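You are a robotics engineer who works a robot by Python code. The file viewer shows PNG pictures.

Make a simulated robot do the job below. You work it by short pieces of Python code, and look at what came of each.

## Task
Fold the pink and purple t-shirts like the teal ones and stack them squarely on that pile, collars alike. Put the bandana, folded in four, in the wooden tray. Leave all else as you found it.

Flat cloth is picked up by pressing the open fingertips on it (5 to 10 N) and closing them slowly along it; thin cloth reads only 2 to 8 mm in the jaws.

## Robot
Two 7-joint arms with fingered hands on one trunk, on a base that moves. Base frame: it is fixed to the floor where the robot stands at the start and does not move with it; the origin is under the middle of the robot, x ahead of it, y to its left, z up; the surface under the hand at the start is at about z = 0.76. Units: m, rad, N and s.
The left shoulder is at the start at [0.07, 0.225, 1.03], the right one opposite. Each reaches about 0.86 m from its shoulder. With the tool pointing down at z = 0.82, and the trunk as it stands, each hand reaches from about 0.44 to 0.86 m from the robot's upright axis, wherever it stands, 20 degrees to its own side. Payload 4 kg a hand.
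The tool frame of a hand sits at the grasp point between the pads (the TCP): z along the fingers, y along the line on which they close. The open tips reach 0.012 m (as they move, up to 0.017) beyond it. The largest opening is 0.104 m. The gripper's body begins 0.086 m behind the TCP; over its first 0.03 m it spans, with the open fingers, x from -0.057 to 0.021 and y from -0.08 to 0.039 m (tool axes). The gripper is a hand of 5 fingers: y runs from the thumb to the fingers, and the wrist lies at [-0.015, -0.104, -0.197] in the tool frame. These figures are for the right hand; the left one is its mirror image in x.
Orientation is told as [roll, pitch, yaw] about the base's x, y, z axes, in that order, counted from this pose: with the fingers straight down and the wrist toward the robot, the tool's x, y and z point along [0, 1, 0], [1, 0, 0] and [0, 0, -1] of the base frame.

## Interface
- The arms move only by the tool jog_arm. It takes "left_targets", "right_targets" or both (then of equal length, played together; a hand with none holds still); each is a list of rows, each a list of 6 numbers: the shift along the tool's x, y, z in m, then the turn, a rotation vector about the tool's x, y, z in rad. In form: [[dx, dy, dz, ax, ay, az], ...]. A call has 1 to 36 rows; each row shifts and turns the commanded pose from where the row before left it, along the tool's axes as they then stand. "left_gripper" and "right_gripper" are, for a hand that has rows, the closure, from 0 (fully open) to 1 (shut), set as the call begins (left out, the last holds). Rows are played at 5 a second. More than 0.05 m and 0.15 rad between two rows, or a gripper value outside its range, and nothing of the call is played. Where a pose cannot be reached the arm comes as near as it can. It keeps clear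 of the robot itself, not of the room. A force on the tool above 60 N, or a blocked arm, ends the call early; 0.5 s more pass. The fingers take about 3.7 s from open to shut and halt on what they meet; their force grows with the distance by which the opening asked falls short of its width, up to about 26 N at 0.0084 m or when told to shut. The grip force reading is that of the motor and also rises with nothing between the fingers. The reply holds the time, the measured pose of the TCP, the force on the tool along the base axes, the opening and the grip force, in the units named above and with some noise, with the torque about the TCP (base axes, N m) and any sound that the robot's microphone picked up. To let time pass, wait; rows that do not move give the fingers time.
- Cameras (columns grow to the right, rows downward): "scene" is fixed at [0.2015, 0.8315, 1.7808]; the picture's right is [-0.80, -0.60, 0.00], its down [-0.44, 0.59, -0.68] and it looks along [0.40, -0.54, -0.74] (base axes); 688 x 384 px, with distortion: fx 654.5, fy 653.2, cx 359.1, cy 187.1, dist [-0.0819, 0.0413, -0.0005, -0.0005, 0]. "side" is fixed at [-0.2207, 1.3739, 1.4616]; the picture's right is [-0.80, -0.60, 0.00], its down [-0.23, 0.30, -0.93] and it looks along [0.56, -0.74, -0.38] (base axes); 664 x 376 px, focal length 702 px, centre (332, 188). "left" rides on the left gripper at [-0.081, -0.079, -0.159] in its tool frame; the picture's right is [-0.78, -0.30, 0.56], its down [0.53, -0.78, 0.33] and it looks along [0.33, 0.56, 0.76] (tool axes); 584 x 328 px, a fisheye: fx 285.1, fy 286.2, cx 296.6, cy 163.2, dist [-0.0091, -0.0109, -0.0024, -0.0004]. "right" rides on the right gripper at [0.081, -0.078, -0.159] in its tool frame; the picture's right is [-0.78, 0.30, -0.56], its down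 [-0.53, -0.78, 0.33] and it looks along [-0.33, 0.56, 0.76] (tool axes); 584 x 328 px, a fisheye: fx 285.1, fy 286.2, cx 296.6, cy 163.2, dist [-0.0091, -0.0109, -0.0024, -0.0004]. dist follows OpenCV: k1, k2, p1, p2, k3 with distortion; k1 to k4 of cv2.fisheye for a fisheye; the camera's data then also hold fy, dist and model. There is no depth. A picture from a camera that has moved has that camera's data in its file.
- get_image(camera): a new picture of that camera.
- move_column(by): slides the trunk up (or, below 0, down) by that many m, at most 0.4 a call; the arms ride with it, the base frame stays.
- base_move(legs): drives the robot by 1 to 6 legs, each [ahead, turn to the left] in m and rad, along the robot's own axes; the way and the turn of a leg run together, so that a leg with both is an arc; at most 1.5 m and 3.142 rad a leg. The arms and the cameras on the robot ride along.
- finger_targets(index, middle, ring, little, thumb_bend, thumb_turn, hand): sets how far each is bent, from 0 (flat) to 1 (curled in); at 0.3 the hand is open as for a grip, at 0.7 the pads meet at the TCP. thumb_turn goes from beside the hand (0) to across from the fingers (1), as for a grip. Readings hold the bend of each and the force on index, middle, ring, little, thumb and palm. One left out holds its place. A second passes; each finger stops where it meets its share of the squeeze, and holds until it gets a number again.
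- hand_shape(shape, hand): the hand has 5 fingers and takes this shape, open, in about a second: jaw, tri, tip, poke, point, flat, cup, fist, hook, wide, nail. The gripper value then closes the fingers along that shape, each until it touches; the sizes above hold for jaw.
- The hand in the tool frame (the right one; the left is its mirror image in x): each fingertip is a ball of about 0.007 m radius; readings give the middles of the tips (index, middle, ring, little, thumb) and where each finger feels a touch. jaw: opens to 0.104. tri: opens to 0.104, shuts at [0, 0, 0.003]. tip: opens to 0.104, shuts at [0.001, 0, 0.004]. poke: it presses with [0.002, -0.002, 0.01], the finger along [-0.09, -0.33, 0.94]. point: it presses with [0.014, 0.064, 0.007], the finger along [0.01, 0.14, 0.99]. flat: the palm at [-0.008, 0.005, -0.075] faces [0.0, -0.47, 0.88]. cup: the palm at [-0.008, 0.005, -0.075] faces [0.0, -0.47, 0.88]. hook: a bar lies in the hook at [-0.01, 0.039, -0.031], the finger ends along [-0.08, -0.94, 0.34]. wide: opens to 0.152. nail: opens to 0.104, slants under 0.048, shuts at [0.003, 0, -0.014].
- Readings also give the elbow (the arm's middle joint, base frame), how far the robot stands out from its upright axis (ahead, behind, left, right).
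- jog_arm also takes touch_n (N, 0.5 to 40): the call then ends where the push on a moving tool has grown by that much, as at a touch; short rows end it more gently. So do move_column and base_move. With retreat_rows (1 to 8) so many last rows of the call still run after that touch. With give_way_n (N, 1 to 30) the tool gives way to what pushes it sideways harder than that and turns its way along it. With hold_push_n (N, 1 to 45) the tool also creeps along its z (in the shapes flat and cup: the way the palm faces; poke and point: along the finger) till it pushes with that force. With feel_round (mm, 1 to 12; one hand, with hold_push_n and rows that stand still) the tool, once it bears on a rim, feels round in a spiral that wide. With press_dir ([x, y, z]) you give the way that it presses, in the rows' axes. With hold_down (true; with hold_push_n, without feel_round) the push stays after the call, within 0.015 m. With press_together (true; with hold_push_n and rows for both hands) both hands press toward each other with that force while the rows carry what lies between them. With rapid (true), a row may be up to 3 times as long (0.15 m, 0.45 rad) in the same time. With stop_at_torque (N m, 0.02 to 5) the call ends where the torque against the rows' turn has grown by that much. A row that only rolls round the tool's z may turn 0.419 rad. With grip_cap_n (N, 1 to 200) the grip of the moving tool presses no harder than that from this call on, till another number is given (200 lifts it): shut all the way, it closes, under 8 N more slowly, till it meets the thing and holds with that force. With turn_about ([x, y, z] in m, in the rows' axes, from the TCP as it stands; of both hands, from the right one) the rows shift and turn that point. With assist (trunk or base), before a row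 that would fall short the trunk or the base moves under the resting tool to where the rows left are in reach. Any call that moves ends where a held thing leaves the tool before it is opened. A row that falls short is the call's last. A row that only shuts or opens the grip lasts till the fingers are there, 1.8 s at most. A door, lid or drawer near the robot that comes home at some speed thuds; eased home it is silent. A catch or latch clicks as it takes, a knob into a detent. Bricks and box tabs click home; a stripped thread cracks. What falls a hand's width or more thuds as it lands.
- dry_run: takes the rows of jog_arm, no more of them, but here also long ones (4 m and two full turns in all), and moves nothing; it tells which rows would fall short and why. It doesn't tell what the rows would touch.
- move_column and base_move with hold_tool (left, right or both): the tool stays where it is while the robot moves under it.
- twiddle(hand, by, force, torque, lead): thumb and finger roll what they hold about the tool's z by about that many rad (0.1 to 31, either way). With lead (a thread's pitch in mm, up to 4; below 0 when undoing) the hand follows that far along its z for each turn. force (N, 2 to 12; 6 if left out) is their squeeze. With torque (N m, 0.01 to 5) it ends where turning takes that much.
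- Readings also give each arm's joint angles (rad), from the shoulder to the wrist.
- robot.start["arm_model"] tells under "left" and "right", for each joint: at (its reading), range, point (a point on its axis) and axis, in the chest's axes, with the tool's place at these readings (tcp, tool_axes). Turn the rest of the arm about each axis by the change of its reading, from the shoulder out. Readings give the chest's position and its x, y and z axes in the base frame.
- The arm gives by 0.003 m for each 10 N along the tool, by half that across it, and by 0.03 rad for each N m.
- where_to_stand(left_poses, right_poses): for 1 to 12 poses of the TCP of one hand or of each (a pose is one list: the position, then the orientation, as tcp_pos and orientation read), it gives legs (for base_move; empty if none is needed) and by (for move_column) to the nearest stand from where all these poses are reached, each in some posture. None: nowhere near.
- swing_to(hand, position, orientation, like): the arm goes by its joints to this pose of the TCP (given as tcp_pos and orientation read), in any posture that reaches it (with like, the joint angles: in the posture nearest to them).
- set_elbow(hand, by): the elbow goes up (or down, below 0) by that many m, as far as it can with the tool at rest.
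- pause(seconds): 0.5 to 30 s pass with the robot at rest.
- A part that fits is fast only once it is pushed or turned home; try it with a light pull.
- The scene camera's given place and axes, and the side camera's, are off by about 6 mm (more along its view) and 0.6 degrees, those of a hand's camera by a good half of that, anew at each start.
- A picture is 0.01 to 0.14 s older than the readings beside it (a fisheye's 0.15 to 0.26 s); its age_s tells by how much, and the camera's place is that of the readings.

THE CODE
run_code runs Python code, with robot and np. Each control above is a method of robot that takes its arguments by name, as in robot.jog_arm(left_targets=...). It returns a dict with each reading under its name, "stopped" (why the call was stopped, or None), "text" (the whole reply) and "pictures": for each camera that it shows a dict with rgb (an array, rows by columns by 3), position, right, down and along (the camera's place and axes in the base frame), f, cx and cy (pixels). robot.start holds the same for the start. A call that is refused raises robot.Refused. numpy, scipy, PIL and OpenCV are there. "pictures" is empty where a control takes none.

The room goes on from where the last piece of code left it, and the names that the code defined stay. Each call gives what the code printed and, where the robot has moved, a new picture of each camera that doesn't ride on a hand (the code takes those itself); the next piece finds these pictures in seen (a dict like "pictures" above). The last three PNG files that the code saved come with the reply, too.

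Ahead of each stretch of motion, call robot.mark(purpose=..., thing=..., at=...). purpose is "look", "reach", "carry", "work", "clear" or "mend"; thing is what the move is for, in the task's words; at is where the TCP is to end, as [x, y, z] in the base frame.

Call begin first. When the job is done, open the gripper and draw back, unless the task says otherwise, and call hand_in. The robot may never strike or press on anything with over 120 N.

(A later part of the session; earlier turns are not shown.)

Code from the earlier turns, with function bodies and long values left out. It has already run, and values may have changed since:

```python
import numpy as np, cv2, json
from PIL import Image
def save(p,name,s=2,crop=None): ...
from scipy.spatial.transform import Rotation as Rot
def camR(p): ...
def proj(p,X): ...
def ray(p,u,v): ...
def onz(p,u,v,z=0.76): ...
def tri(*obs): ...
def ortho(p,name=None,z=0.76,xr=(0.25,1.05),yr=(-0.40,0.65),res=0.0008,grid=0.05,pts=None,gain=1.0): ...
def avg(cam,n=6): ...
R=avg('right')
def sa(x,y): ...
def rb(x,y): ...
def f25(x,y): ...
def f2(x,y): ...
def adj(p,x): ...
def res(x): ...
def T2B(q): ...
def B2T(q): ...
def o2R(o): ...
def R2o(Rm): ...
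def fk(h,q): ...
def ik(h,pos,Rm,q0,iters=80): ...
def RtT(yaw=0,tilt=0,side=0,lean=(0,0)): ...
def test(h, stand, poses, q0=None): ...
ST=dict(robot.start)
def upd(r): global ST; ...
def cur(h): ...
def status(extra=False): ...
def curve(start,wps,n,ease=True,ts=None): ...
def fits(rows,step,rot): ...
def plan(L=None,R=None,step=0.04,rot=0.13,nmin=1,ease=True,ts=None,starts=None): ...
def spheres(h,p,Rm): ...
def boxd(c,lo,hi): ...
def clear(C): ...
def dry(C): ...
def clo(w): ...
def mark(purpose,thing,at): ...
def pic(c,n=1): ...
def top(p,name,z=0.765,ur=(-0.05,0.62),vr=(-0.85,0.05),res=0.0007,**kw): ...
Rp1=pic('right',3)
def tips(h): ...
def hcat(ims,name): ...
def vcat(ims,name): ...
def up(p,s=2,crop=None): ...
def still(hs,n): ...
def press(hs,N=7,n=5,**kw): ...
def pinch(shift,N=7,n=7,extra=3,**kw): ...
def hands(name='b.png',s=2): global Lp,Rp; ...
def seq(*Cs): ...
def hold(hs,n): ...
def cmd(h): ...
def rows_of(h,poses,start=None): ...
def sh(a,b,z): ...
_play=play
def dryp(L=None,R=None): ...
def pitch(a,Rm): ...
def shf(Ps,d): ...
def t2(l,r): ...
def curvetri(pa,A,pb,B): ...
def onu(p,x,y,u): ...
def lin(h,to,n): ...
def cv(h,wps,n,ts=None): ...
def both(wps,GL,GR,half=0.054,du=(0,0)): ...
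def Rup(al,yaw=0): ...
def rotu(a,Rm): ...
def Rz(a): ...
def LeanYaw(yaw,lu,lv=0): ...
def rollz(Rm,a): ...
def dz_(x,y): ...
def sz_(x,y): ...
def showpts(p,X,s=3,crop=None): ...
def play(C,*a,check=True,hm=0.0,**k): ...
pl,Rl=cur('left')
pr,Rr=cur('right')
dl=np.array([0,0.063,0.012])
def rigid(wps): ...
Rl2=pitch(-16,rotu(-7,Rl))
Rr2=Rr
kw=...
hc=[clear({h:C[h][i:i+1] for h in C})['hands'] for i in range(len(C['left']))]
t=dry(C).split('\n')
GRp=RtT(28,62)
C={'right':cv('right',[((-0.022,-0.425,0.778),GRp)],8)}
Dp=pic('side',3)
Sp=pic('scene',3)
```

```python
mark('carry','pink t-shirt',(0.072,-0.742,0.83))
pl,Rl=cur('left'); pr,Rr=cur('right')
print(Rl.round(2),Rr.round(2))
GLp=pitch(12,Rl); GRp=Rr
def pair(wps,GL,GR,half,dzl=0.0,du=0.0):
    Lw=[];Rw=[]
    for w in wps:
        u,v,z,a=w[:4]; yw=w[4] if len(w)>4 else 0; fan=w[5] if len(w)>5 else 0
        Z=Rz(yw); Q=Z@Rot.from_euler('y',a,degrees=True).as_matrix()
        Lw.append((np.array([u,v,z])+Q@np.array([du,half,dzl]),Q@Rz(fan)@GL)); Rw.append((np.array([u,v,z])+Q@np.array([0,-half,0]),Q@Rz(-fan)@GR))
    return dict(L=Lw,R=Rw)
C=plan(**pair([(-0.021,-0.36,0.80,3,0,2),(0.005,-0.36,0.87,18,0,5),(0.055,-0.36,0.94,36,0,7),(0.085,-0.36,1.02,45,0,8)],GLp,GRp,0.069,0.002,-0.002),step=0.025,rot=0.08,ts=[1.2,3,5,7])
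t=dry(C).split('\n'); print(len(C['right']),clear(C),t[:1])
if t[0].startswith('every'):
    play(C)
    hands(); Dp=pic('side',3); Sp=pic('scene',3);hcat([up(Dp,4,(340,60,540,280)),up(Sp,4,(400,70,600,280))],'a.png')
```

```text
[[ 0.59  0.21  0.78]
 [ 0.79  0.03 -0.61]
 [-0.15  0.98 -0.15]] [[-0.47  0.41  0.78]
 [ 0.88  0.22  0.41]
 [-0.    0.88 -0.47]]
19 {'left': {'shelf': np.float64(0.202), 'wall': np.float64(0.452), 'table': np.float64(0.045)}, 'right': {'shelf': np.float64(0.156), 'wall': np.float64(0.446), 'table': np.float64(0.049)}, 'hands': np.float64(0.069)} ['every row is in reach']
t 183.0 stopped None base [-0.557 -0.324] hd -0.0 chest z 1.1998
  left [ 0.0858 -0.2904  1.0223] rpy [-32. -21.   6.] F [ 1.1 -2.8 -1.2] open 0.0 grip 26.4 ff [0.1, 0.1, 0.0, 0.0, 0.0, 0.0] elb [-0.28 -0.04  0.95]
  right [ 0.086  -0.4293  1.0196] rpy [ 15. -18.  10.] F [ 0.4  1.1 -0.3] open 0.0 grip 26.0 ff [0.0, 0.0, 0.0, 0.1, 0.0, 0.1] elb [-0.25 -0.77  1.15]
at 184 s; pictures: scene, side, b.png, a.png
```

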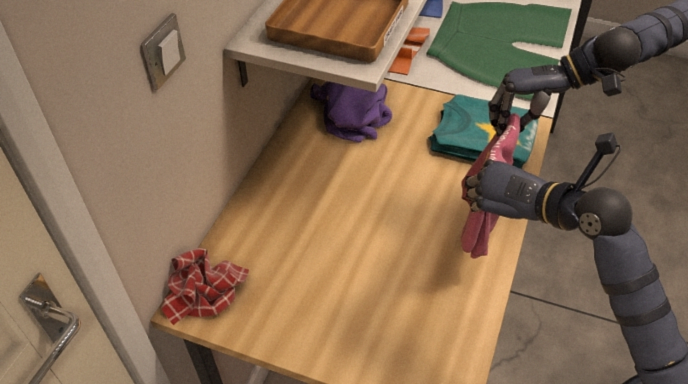

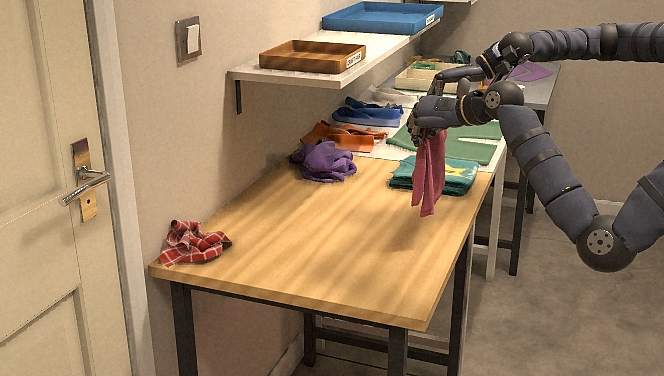

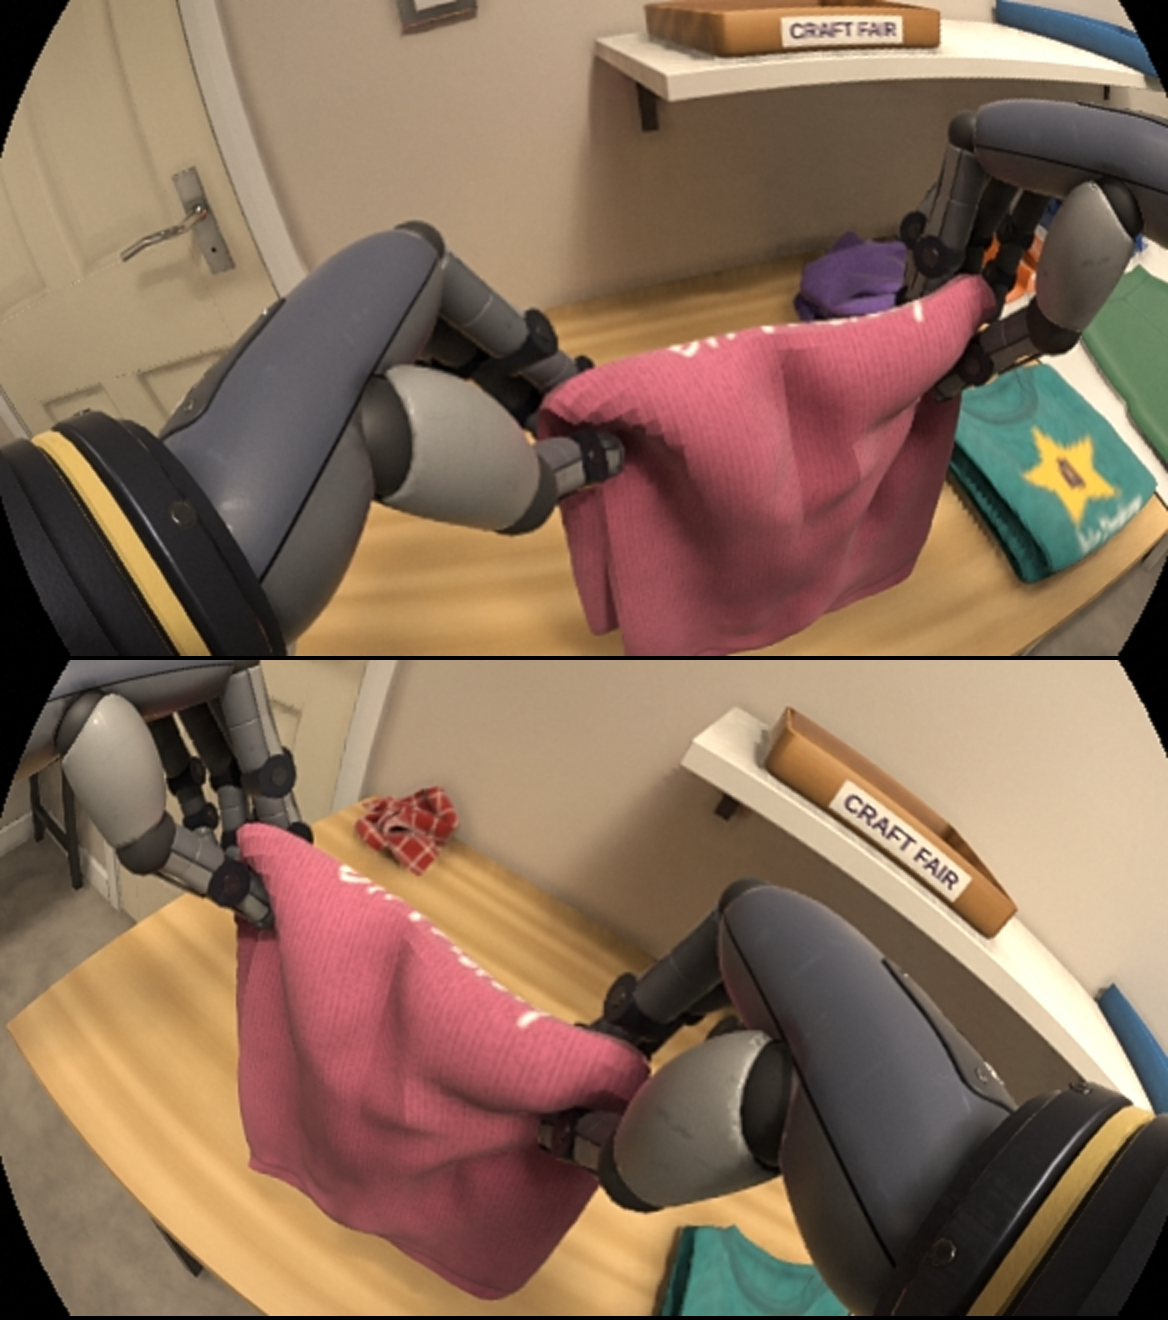

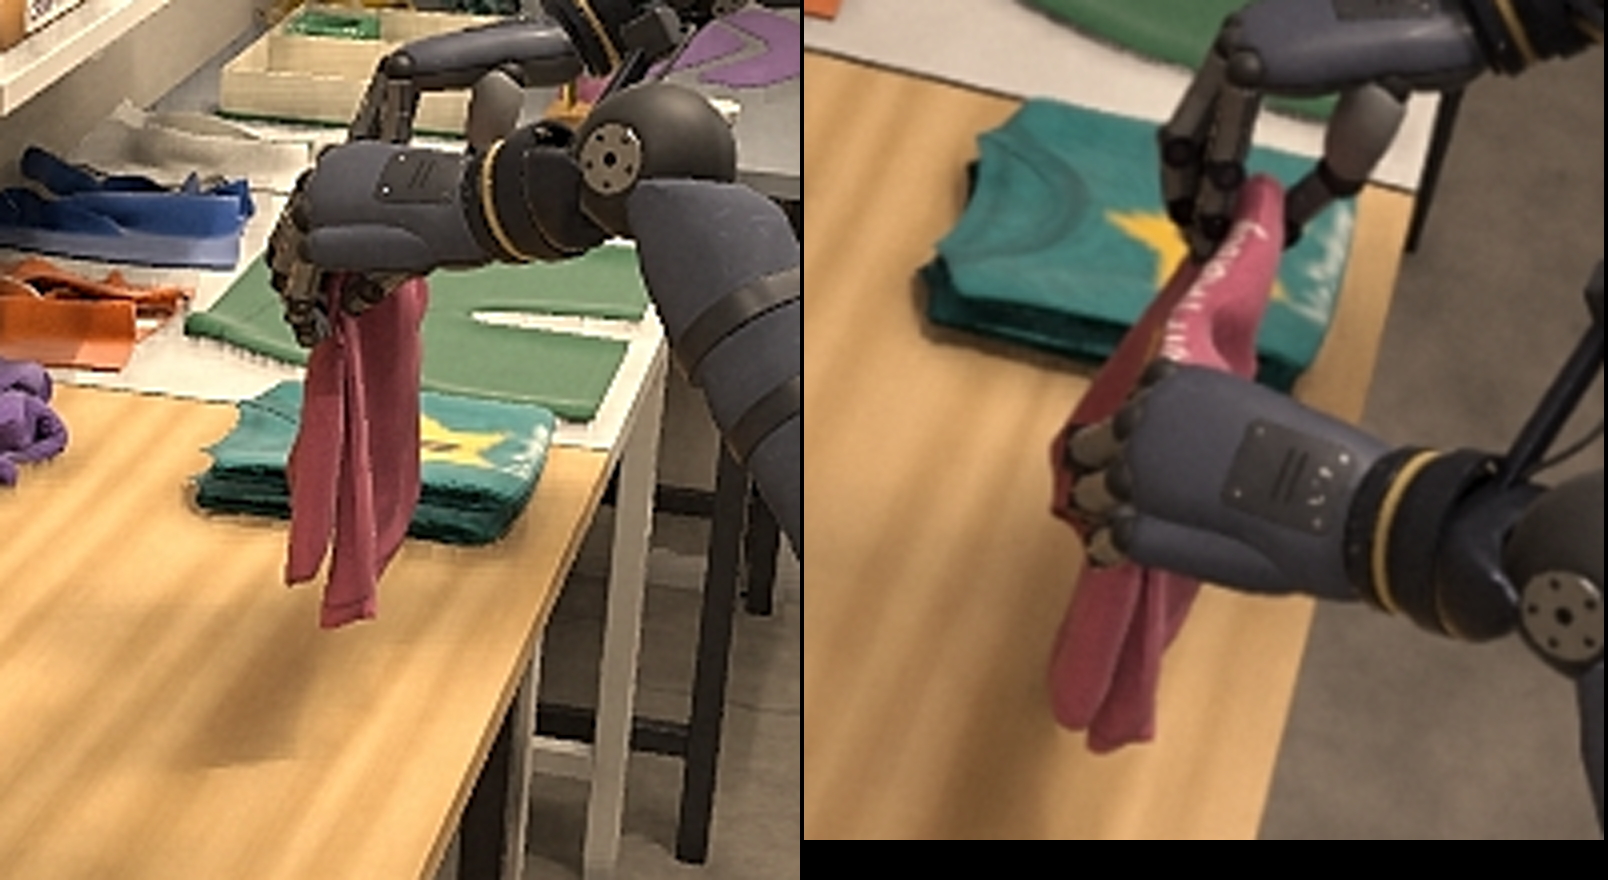

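```python
print(clear({h:[(cur(h)[0]+[0.135,0,0],cur(h)[1])] for h in ('left','right')}))
r=upd(robot.base_move(legs=[[0.13,0]])); status()
vc=-0.675
C=plan(**pair([(0.22,-0.52,1.03,36,0,8),(0.235,vc+0.02,1.02,24,0,8),(0.25,vc,0.995,20,0,7),(0.215,vc,0.975,20,0,6),(0.15,vc,0.945,20,0,4),(0.10,vc,0.895,20,0,2),(0.08,vc,0.855,20,0,1)],GLp,GRp,0.069,0.002,-0.002),step=0.026,rot=0.08,ts=[5,10,12,14,17.5,21,23.5])
t=dry(C).split('\n'); print(len(C['right']),clear(C),t[:2])
if t[0].startswith('every'):
    play(C)
    hands(); Dp=pic('side',3); Sp=pic('scene',3);hcat([up(Dp,5,(360,90,530,220)),up(Sp,5,(400,50,580,190))],'a.png'); top(Sp,'c.png',vr=(-0.85,-0.5),ur=(-0.05,0.35),z=0.815,res=0.0005)
```

```text
{'left': {'shelf': np.float64(0.111), 'wall': np.float64(0.317), 'table': np.float64(0.27)}, 'right': {'shelf': np.float64(0.019), 'wall': np.float64(0.309), 'table': np.float64(0.275)}, 'hands': np.float64(0.07)}
t 185.8 stopped None base [-0.426 -0.326] hd -0.1 chest z 1.1998
  left [ 0.2212 -0.2933  1.0224] rpy [-32. -22.   6.] F [ 0.6 -3.9 -0.1] open 0.0 grip 26.3 ff [0.0, 0.1, 0.0, 0.0, 0.1, 0.0] elb [-0.15 -0.04  0.95]
  right [ 0.2206 -0.432   1.0202] rpy [ 15. -18.   9.] F [ 0.2  1.1 -0.2] open 0.0 grip 25.5 ff [0.1, 0.0, 0.1, 0.0, 0.0, 0.0] elb [-0.11 -0.77  1.15]
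34 {'left': {'shelf': np.float64(0.021), 'wall': np.float64(0.308), 'table': np.float64(0.076)}, 'right': {'shelf': np.float64(0.015), 'wall': np.float64(0.304), 'table': np.float64(0.085)}, 'hands': np.float64(0.068)} ['every row is in reach', 'left fingertips at the last pose, as now bent (base frame): [[0.544, -0.163, 0.862], [0.544, -0.147, 0.852], [0.541, -0.134, 0.845], [0.535, -0.114, 0.846], [0.531, -0.162, 0.85]]']
t 193.3 stopped None base [-0.426 -0.326] hd -0.1 chest z 1.2007
  left [ 0.0796 -0.6059  0.8576] rpy [-39. -46.   3.] F [ 0.5 -3.7 -0.2] open 0.0 grip 26.0 ff [0.1, 0.0, 0.0, 0.1, 0.0, 0.0] elb [-0.15 -0.18  0.95]
  right [ 0.0802 -0.7441  0.8549] rpy [ 12. -43.  17.] F [0.5 0.7 1.4] open 0.0 grip 25.8 ff [0.0, 0.0, 0.1, 0.1, 0.0, 0.0] elb [-0.4  -0.8   0.99]
at 194 s; pictures: scene, side, b.png, a.png, c.png
```

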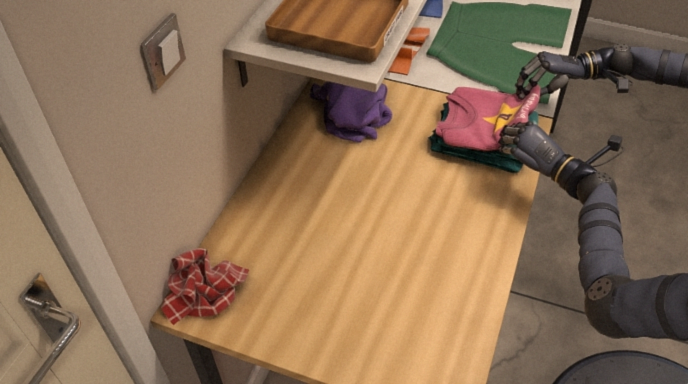

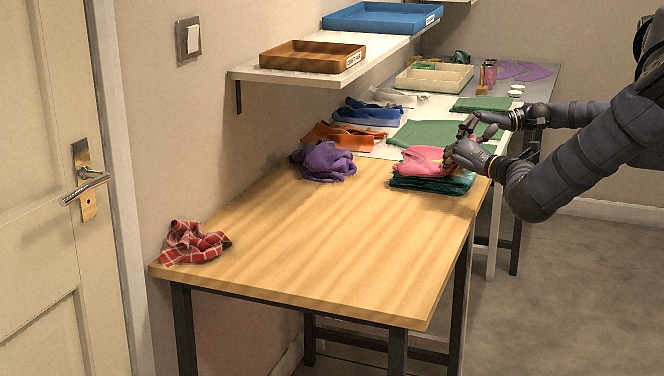

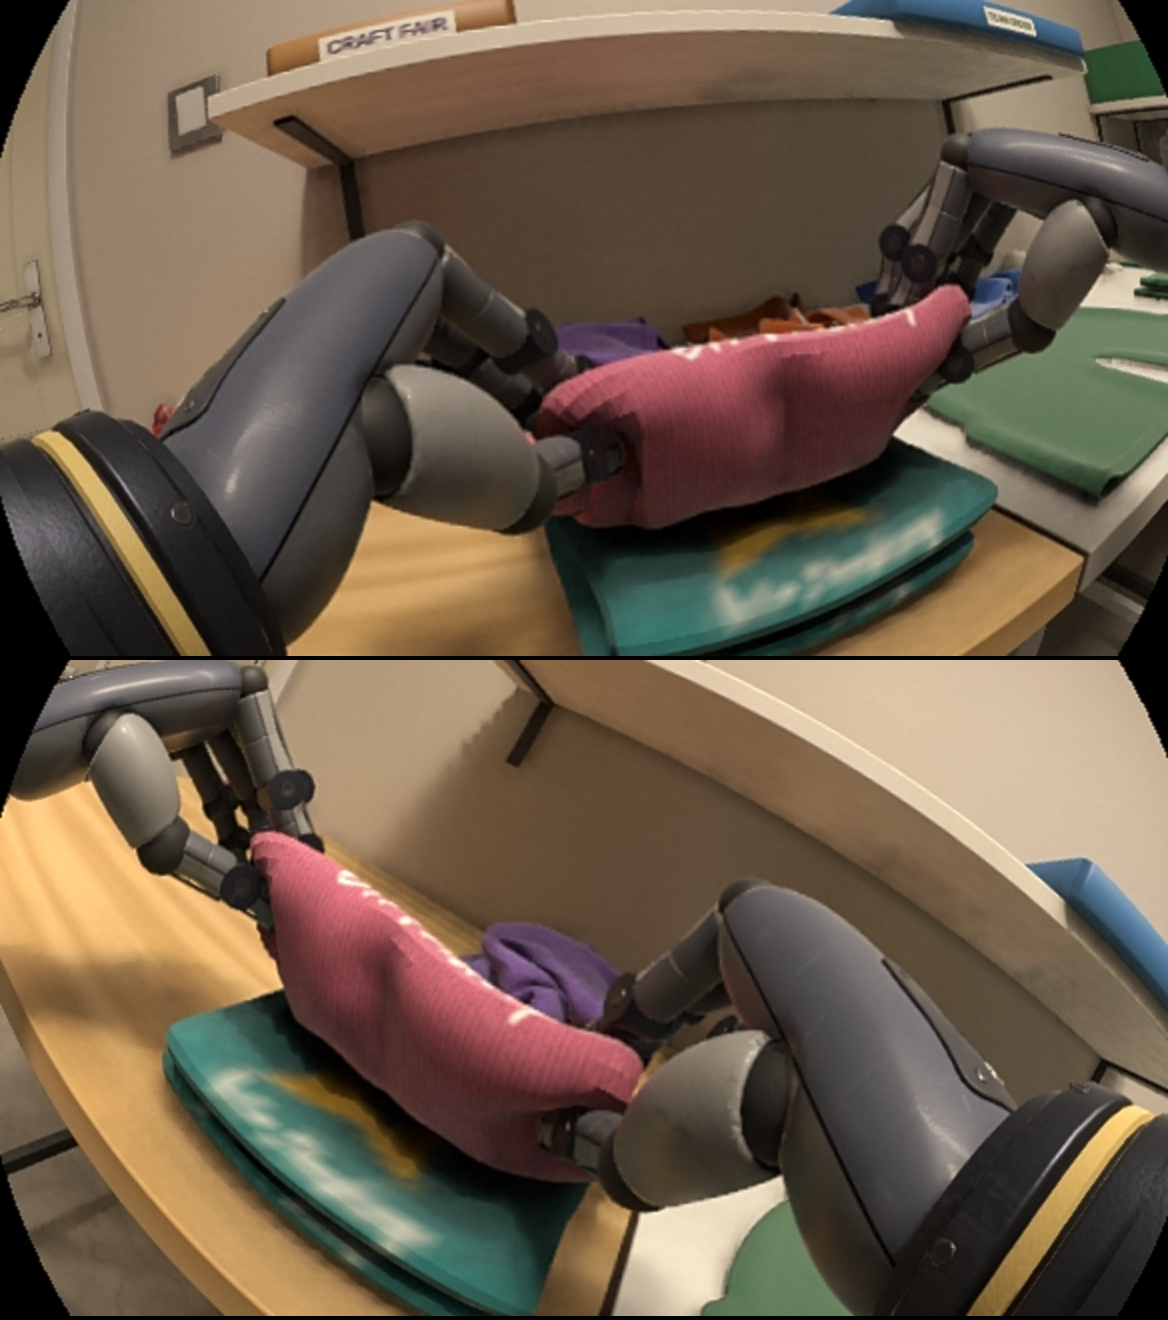

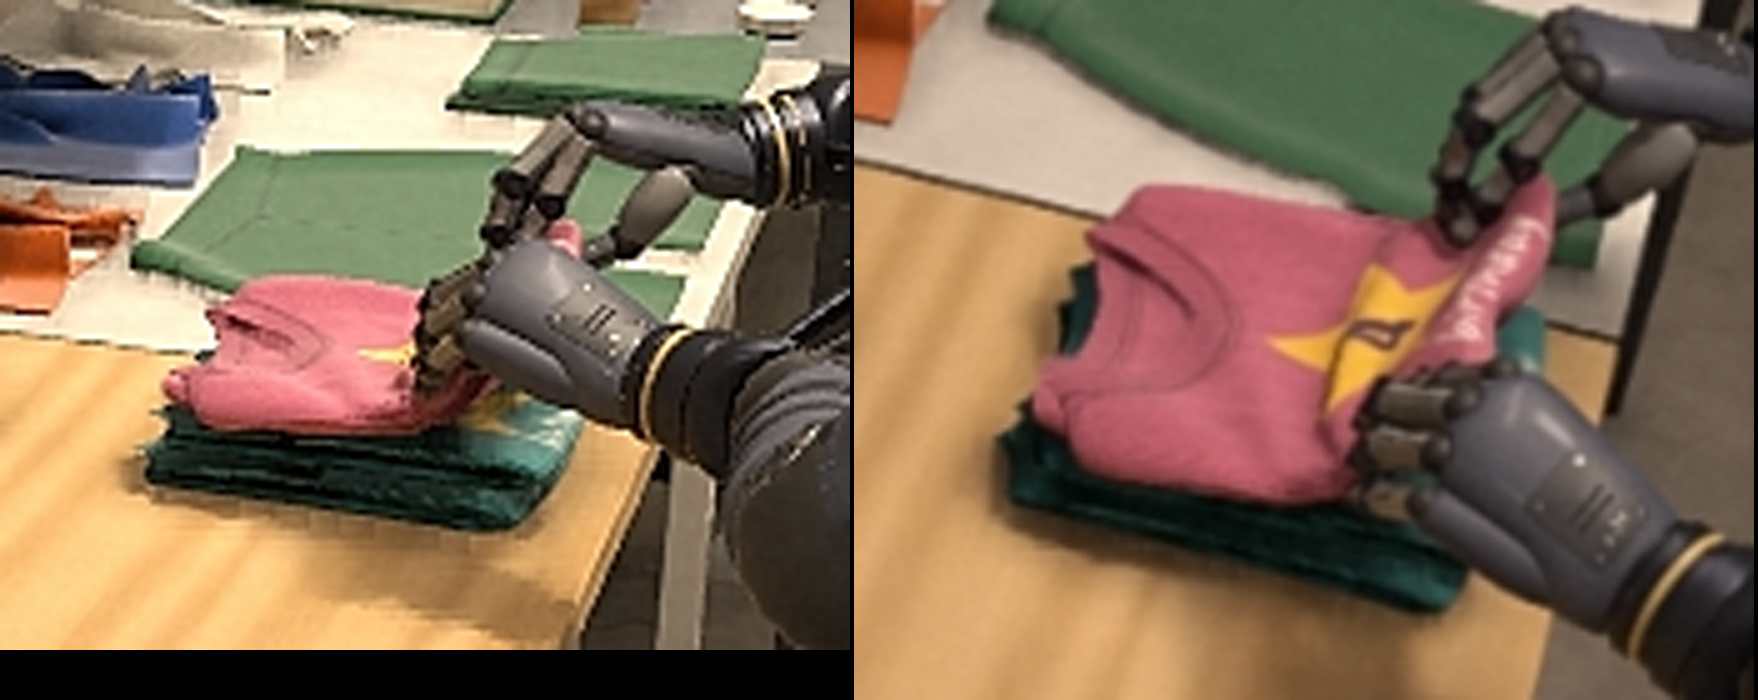

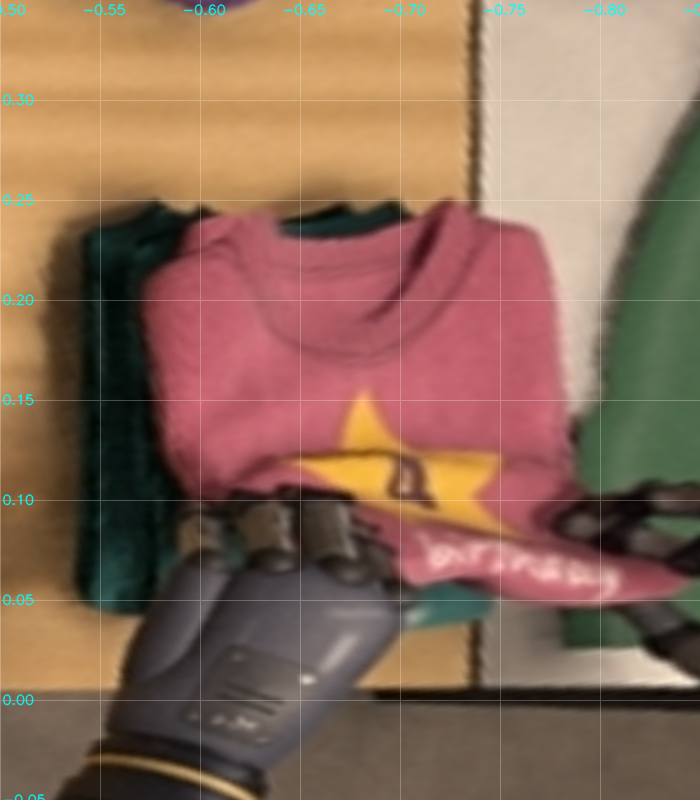

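```python
C=plan(**pair([(0.069,vc,0.828,8,0,0)],GLp,GRp,0.069,0.002,-0.002),step=0.01,rot=0.06); print(clear(C)); play(C)
mark('clear','pink t-shirt',(0.0,-0.78,0.84))
pl,Rl=cur('left'); pr,Rr=cur('right')
C=seq(hold(['left','right'],4),plan(L=[(pl+[-0.03,0.025,-0.003],Rl),(pl+[-0.065,0.055,0.01],Rl),(pl+[-0.08,0.12,0.06],pitch(10,Rl))],R=[(pr+[-0.03,-0.022,-0.003],Rr),(pr+[-0.065,-0.04,0.01],Rr),(pr+[-0.07,0.0,0.10],pitch(15,Rr))],step=0.018,ts=[3,6,11]))
print(clear(C),dry(C).split('\n')[0]); play(C,lg=clo(0.03),rg=clo(0.03))
hands(); Dp=pic('side',3); Sp=pic('scene',3);hcat([up(Dp,5,(360,90,530,220)),up(Sp,5,(400,50,580,190))],'a.png'); top(Sp,'c.png',vr=(-0.85,-0.5),ur=(-0.05,0.35),z=0.825,res=0.0005)
```

```text
{'left': {'shelf': np.float64(0.242), 'wall': np.float64(0.477), 'table': np.float64(0.036)}, 'right': {'shelf': np.float64(0.236), 'wall': np.float64(0.475), 'table': np.float64(0.045)}, 'hands': np.float64(0.117)}
t 199.0 stopped None base [-0.426 -0.326] hd -0.1 chest z 1.2006
  left [ 0.0744 -0.6059  0.845 ] rpy [-39. -51.   3.] F [ 1.7 -3.   1.8] open 0.0 grip 26.1 ff [0.1, 0.0, 0.0, 0.0, 0.0, 0.0] elb [-0.16 -0.19  0.95]
  right [ 0.0735 -0.7441  0.8382] rpy [  9. -51.  20.] F [-0.1  0.5  2. ] open 0.0 grip 25.8 ff [0.0, 0.1, 0.1, 0.0, 0.1, 0.0] elb [-0.4  -0.76  0.95]
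{'left': {'shelf': np.float64(0.252), 'wall': np.float64(0.483), 'table': np.float64(0.055)}, 'right': {'shelf': np.float64(0.252), 'wall': np.float64(0.486), 'table': np.float64(0.057)}, 'hands': np.float64(0.12)} every row is in reach
t 204.1 stopped None base [-0.426 -0.326] hd -0.1 chest z 1.1988
  left [-0.0053 -0.4857  0.9044] rpy [-38. -41.   3.] F [ 0.7 -3.1 -2. ] open 0.0313 grip 0.1 ff [0.0, 0.0, 0.0, 0.0, 0.0, 0.0] elb [-0.18 -0.05  0.92]
  right [ 0.0036 -0.7434  0.9377] rpy [ 15. -36.  16.] F [ 0.2 -0.2  0.8] open 0.0308 grip 0.1 ff [0.1, 0.1, 0.1, 0.0, 0.0, 0.0] elb [-0.47 -0.83  1.07]
at 204 s; pictures: scene, side, b.png, a.png, c.png
```

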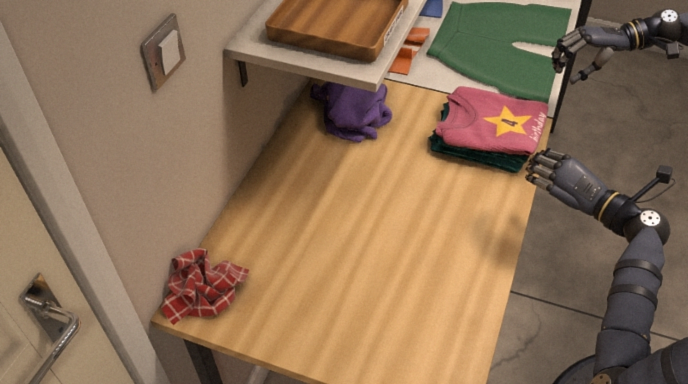

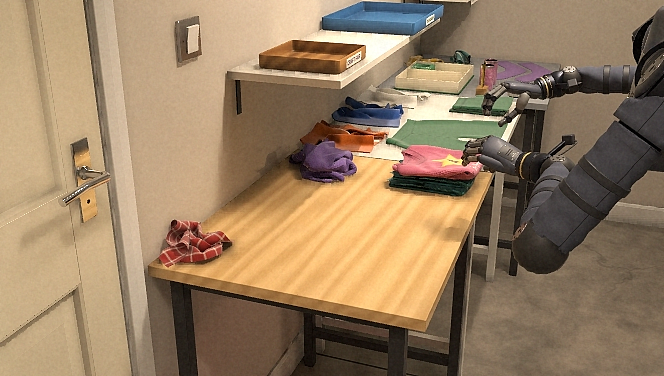

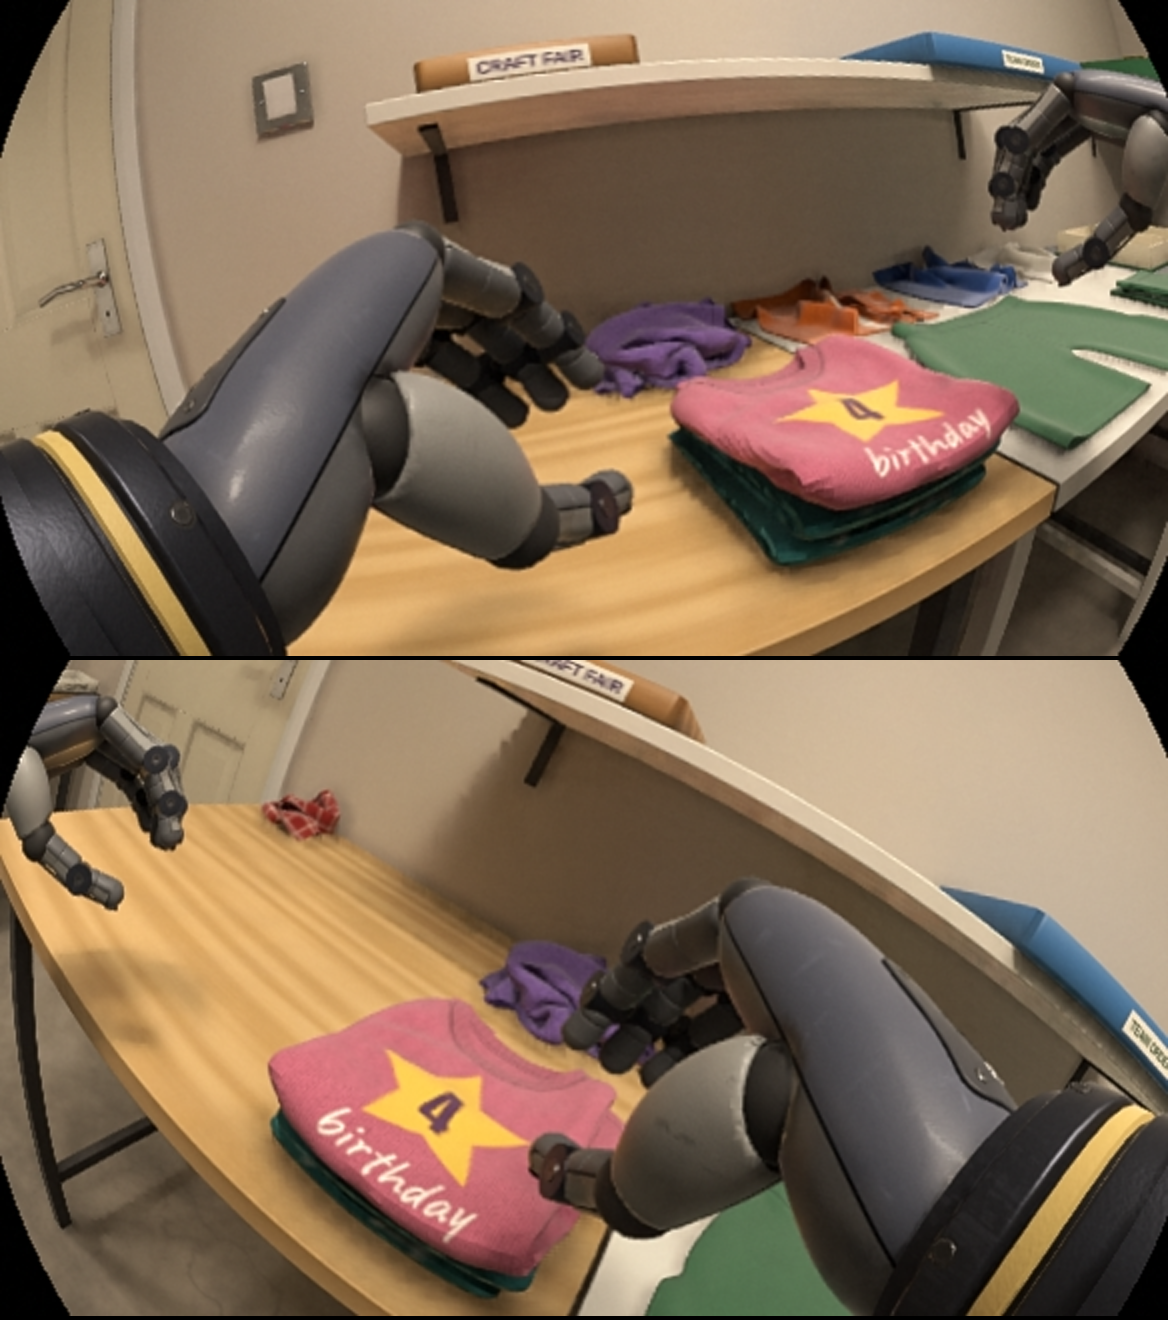

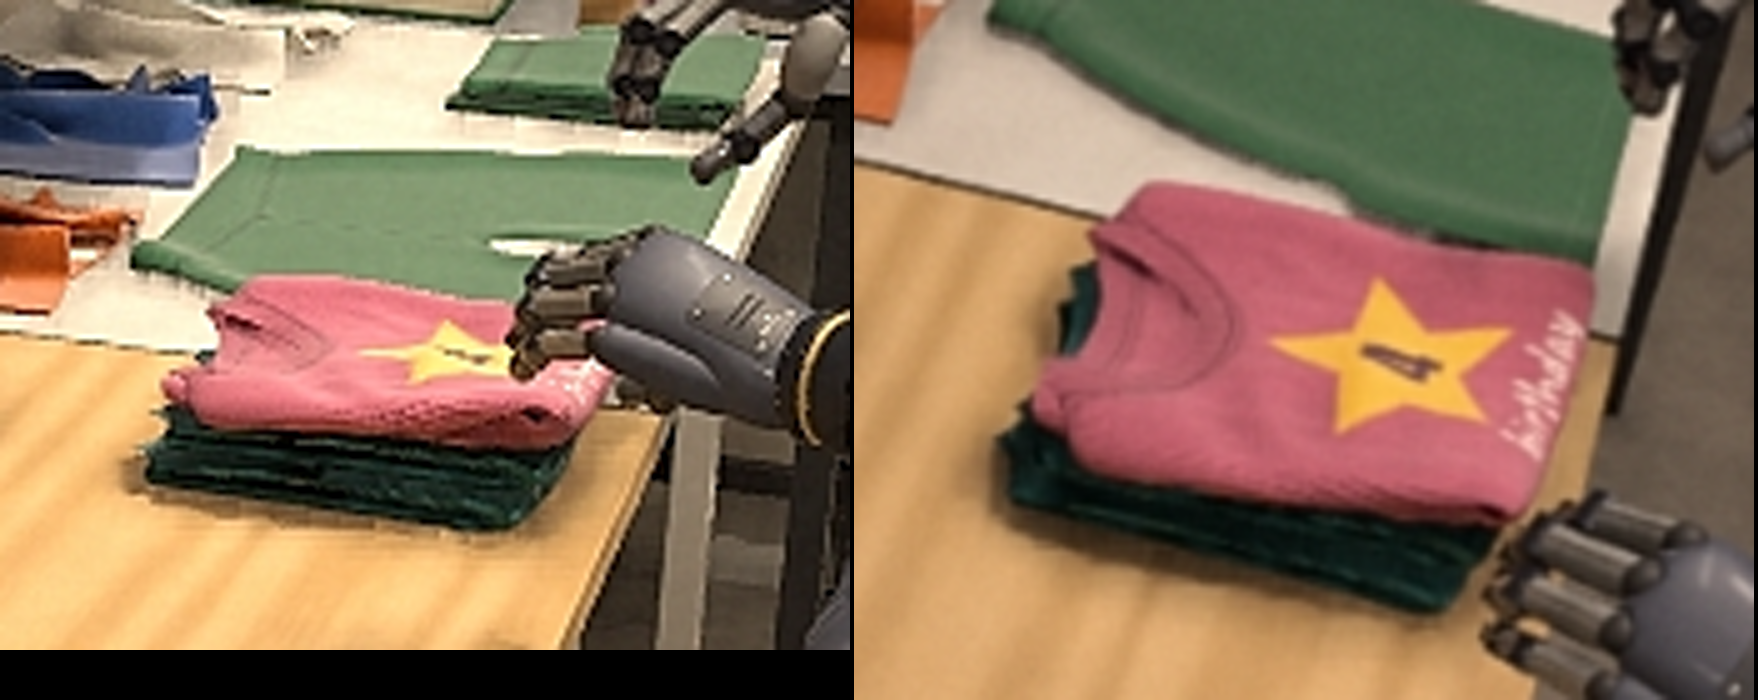

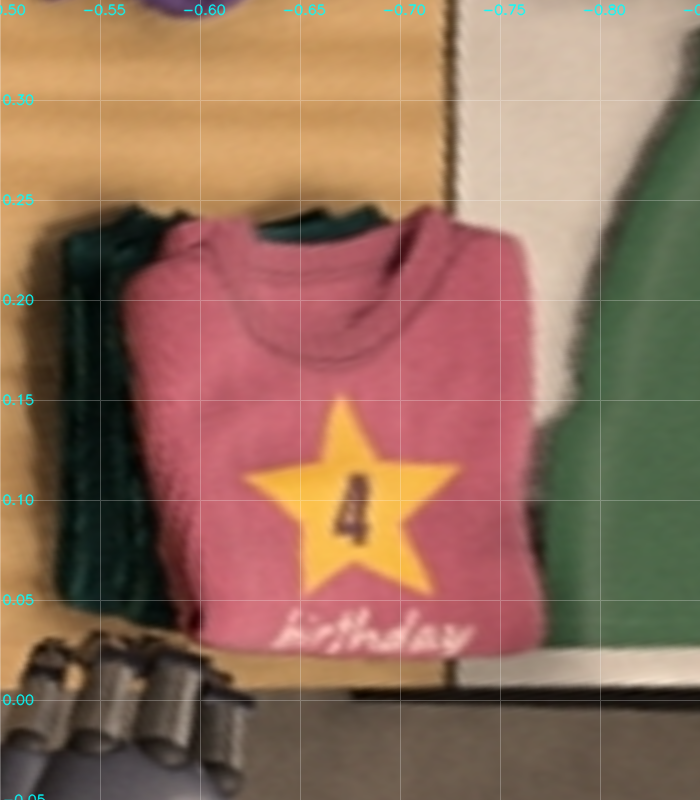

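```python
Lp=pic('left',5); Sp=pic('scene',6); Dp=pic('side',6)
def enh(im,g=0.7): return (255*(im/255.)**g).astype(np.uint8)
hcat([enh(up(R,7,(225,45,350,150))),enh(up(Sp,7,(300,70,405,150)))],'a.png')
hcat([enh(up(Lp,9,(285,140,385,205))),enh(up(Dp,9,(282,132,368,192)))],'b.png')
top(Rp1,'c.png',z=0.80,ur=(0.3,0.6),vr=(-0.8,-0.5),res=0.0003,gain=1.5)
```

```text
at 204 s; pictures: a.png, b.png, c.png
```

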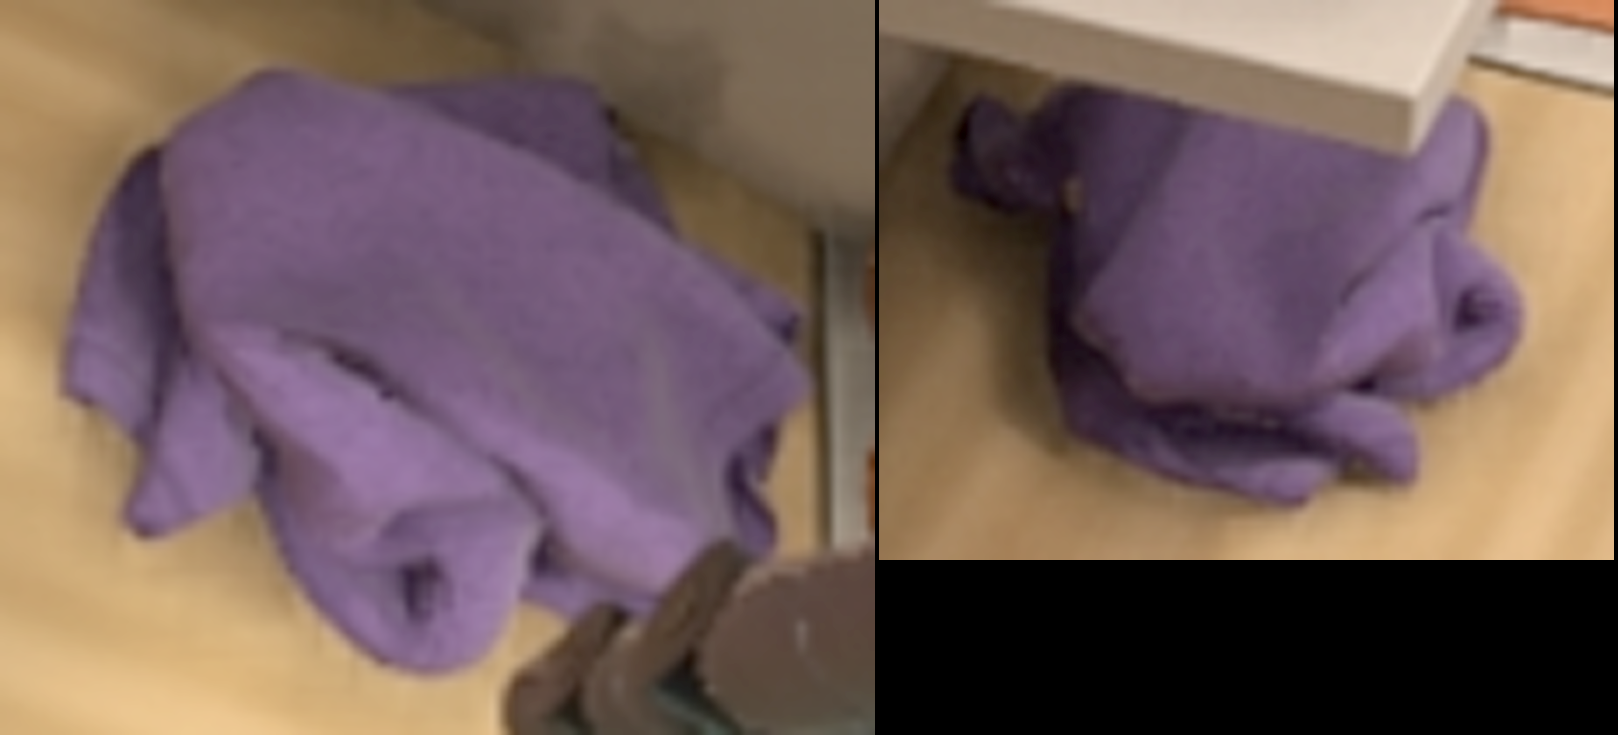

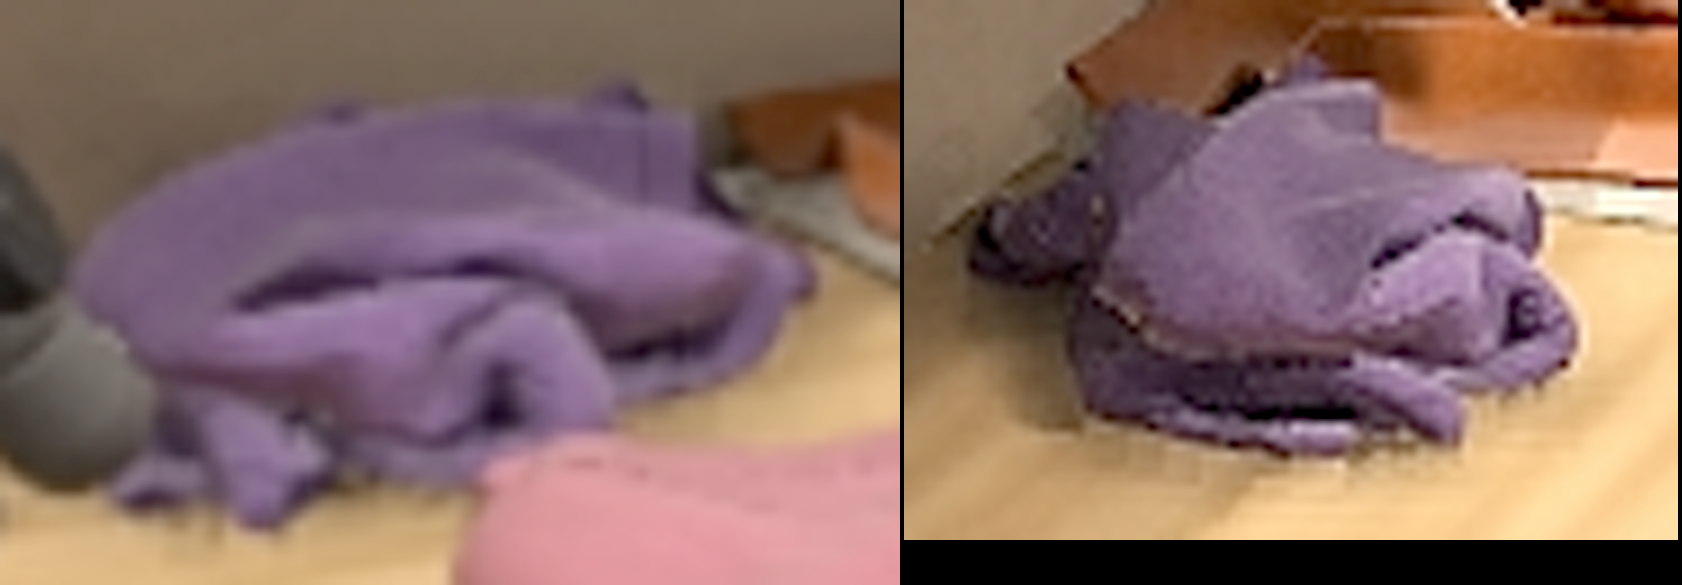

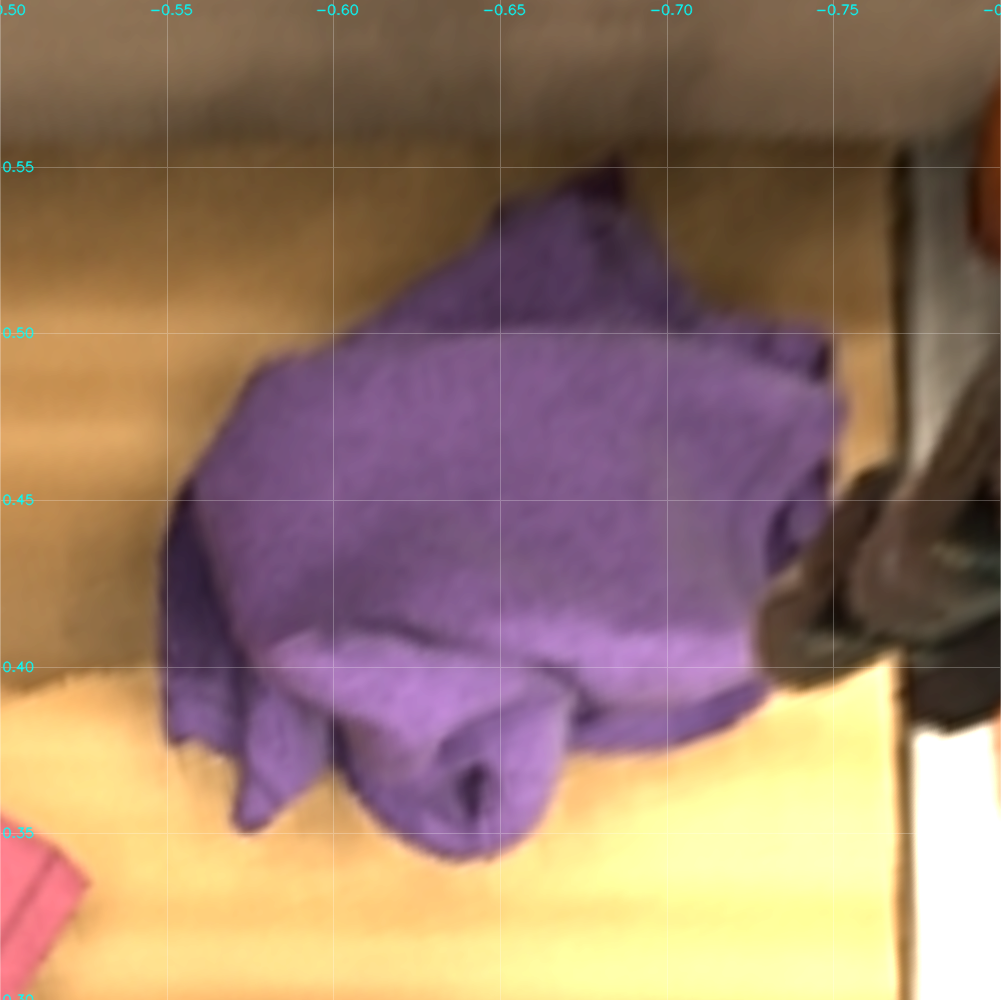

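```python
mark('reach','purple t-shirt',(0.40,-0.66,0.85))
r=upd(robot.base_move(legs=[[0.11,0]]))
C=plan(L=[((0.10,-0.33,0.93),RtT(-40,20))],R=[((0.20,-0.73,0.94),RtT(8,25)),((0.30,-0.73,0.90),RtT(0,15))],step=0.03)
print(clear(C),dry(C).split('\n')[0]); play(C,lg=clo(0.05),rg=clo(0.05))
Rp=pic('right',5); Lp=pic('left',5); Image.fromarray(enh(up(Rp,3))).save('a.png'); Image.fromarray(enh(up(Lp,3))).save('b.png')
```

```text
{'left': {'shelf': np.float64(0.166), 'wall': np.float64(0.433), 'table': np.float64(0.133)}, 'right': {'shelf': np.float64(0.039), 'wall': np.float64(0.233), 'table': np.float64(0.159)}, 'hands': np.float64(0.243)} every row is in reach
t 208.8 stopped None base [-0.317 -0.325] hd -0.1 chest z 1.1987
  left [ 0.0999 -0.3298  0.9298] rpy [ -0. -20. -40.] F [ 0.7 -2.4  1.5] open 0.0491 grip 0.0 ff [0.0, 0.1, 0.0, 0.0, 0.0, 0.0] elb [-0.01  0.1   1.08]
  right [ 0.3008 -0.7288  0.8999] rpy [ -0. -15.   0.] F [-1.7 -0.2  0.5] open 0.0491 grip 0.0 ff [0.0, 0.1, 0.0, 0.1, 0.0, 0.0] elb [-0.15 -0.79  0.99]
at 209 s; pictures: scene, side, a.png, b.png
```

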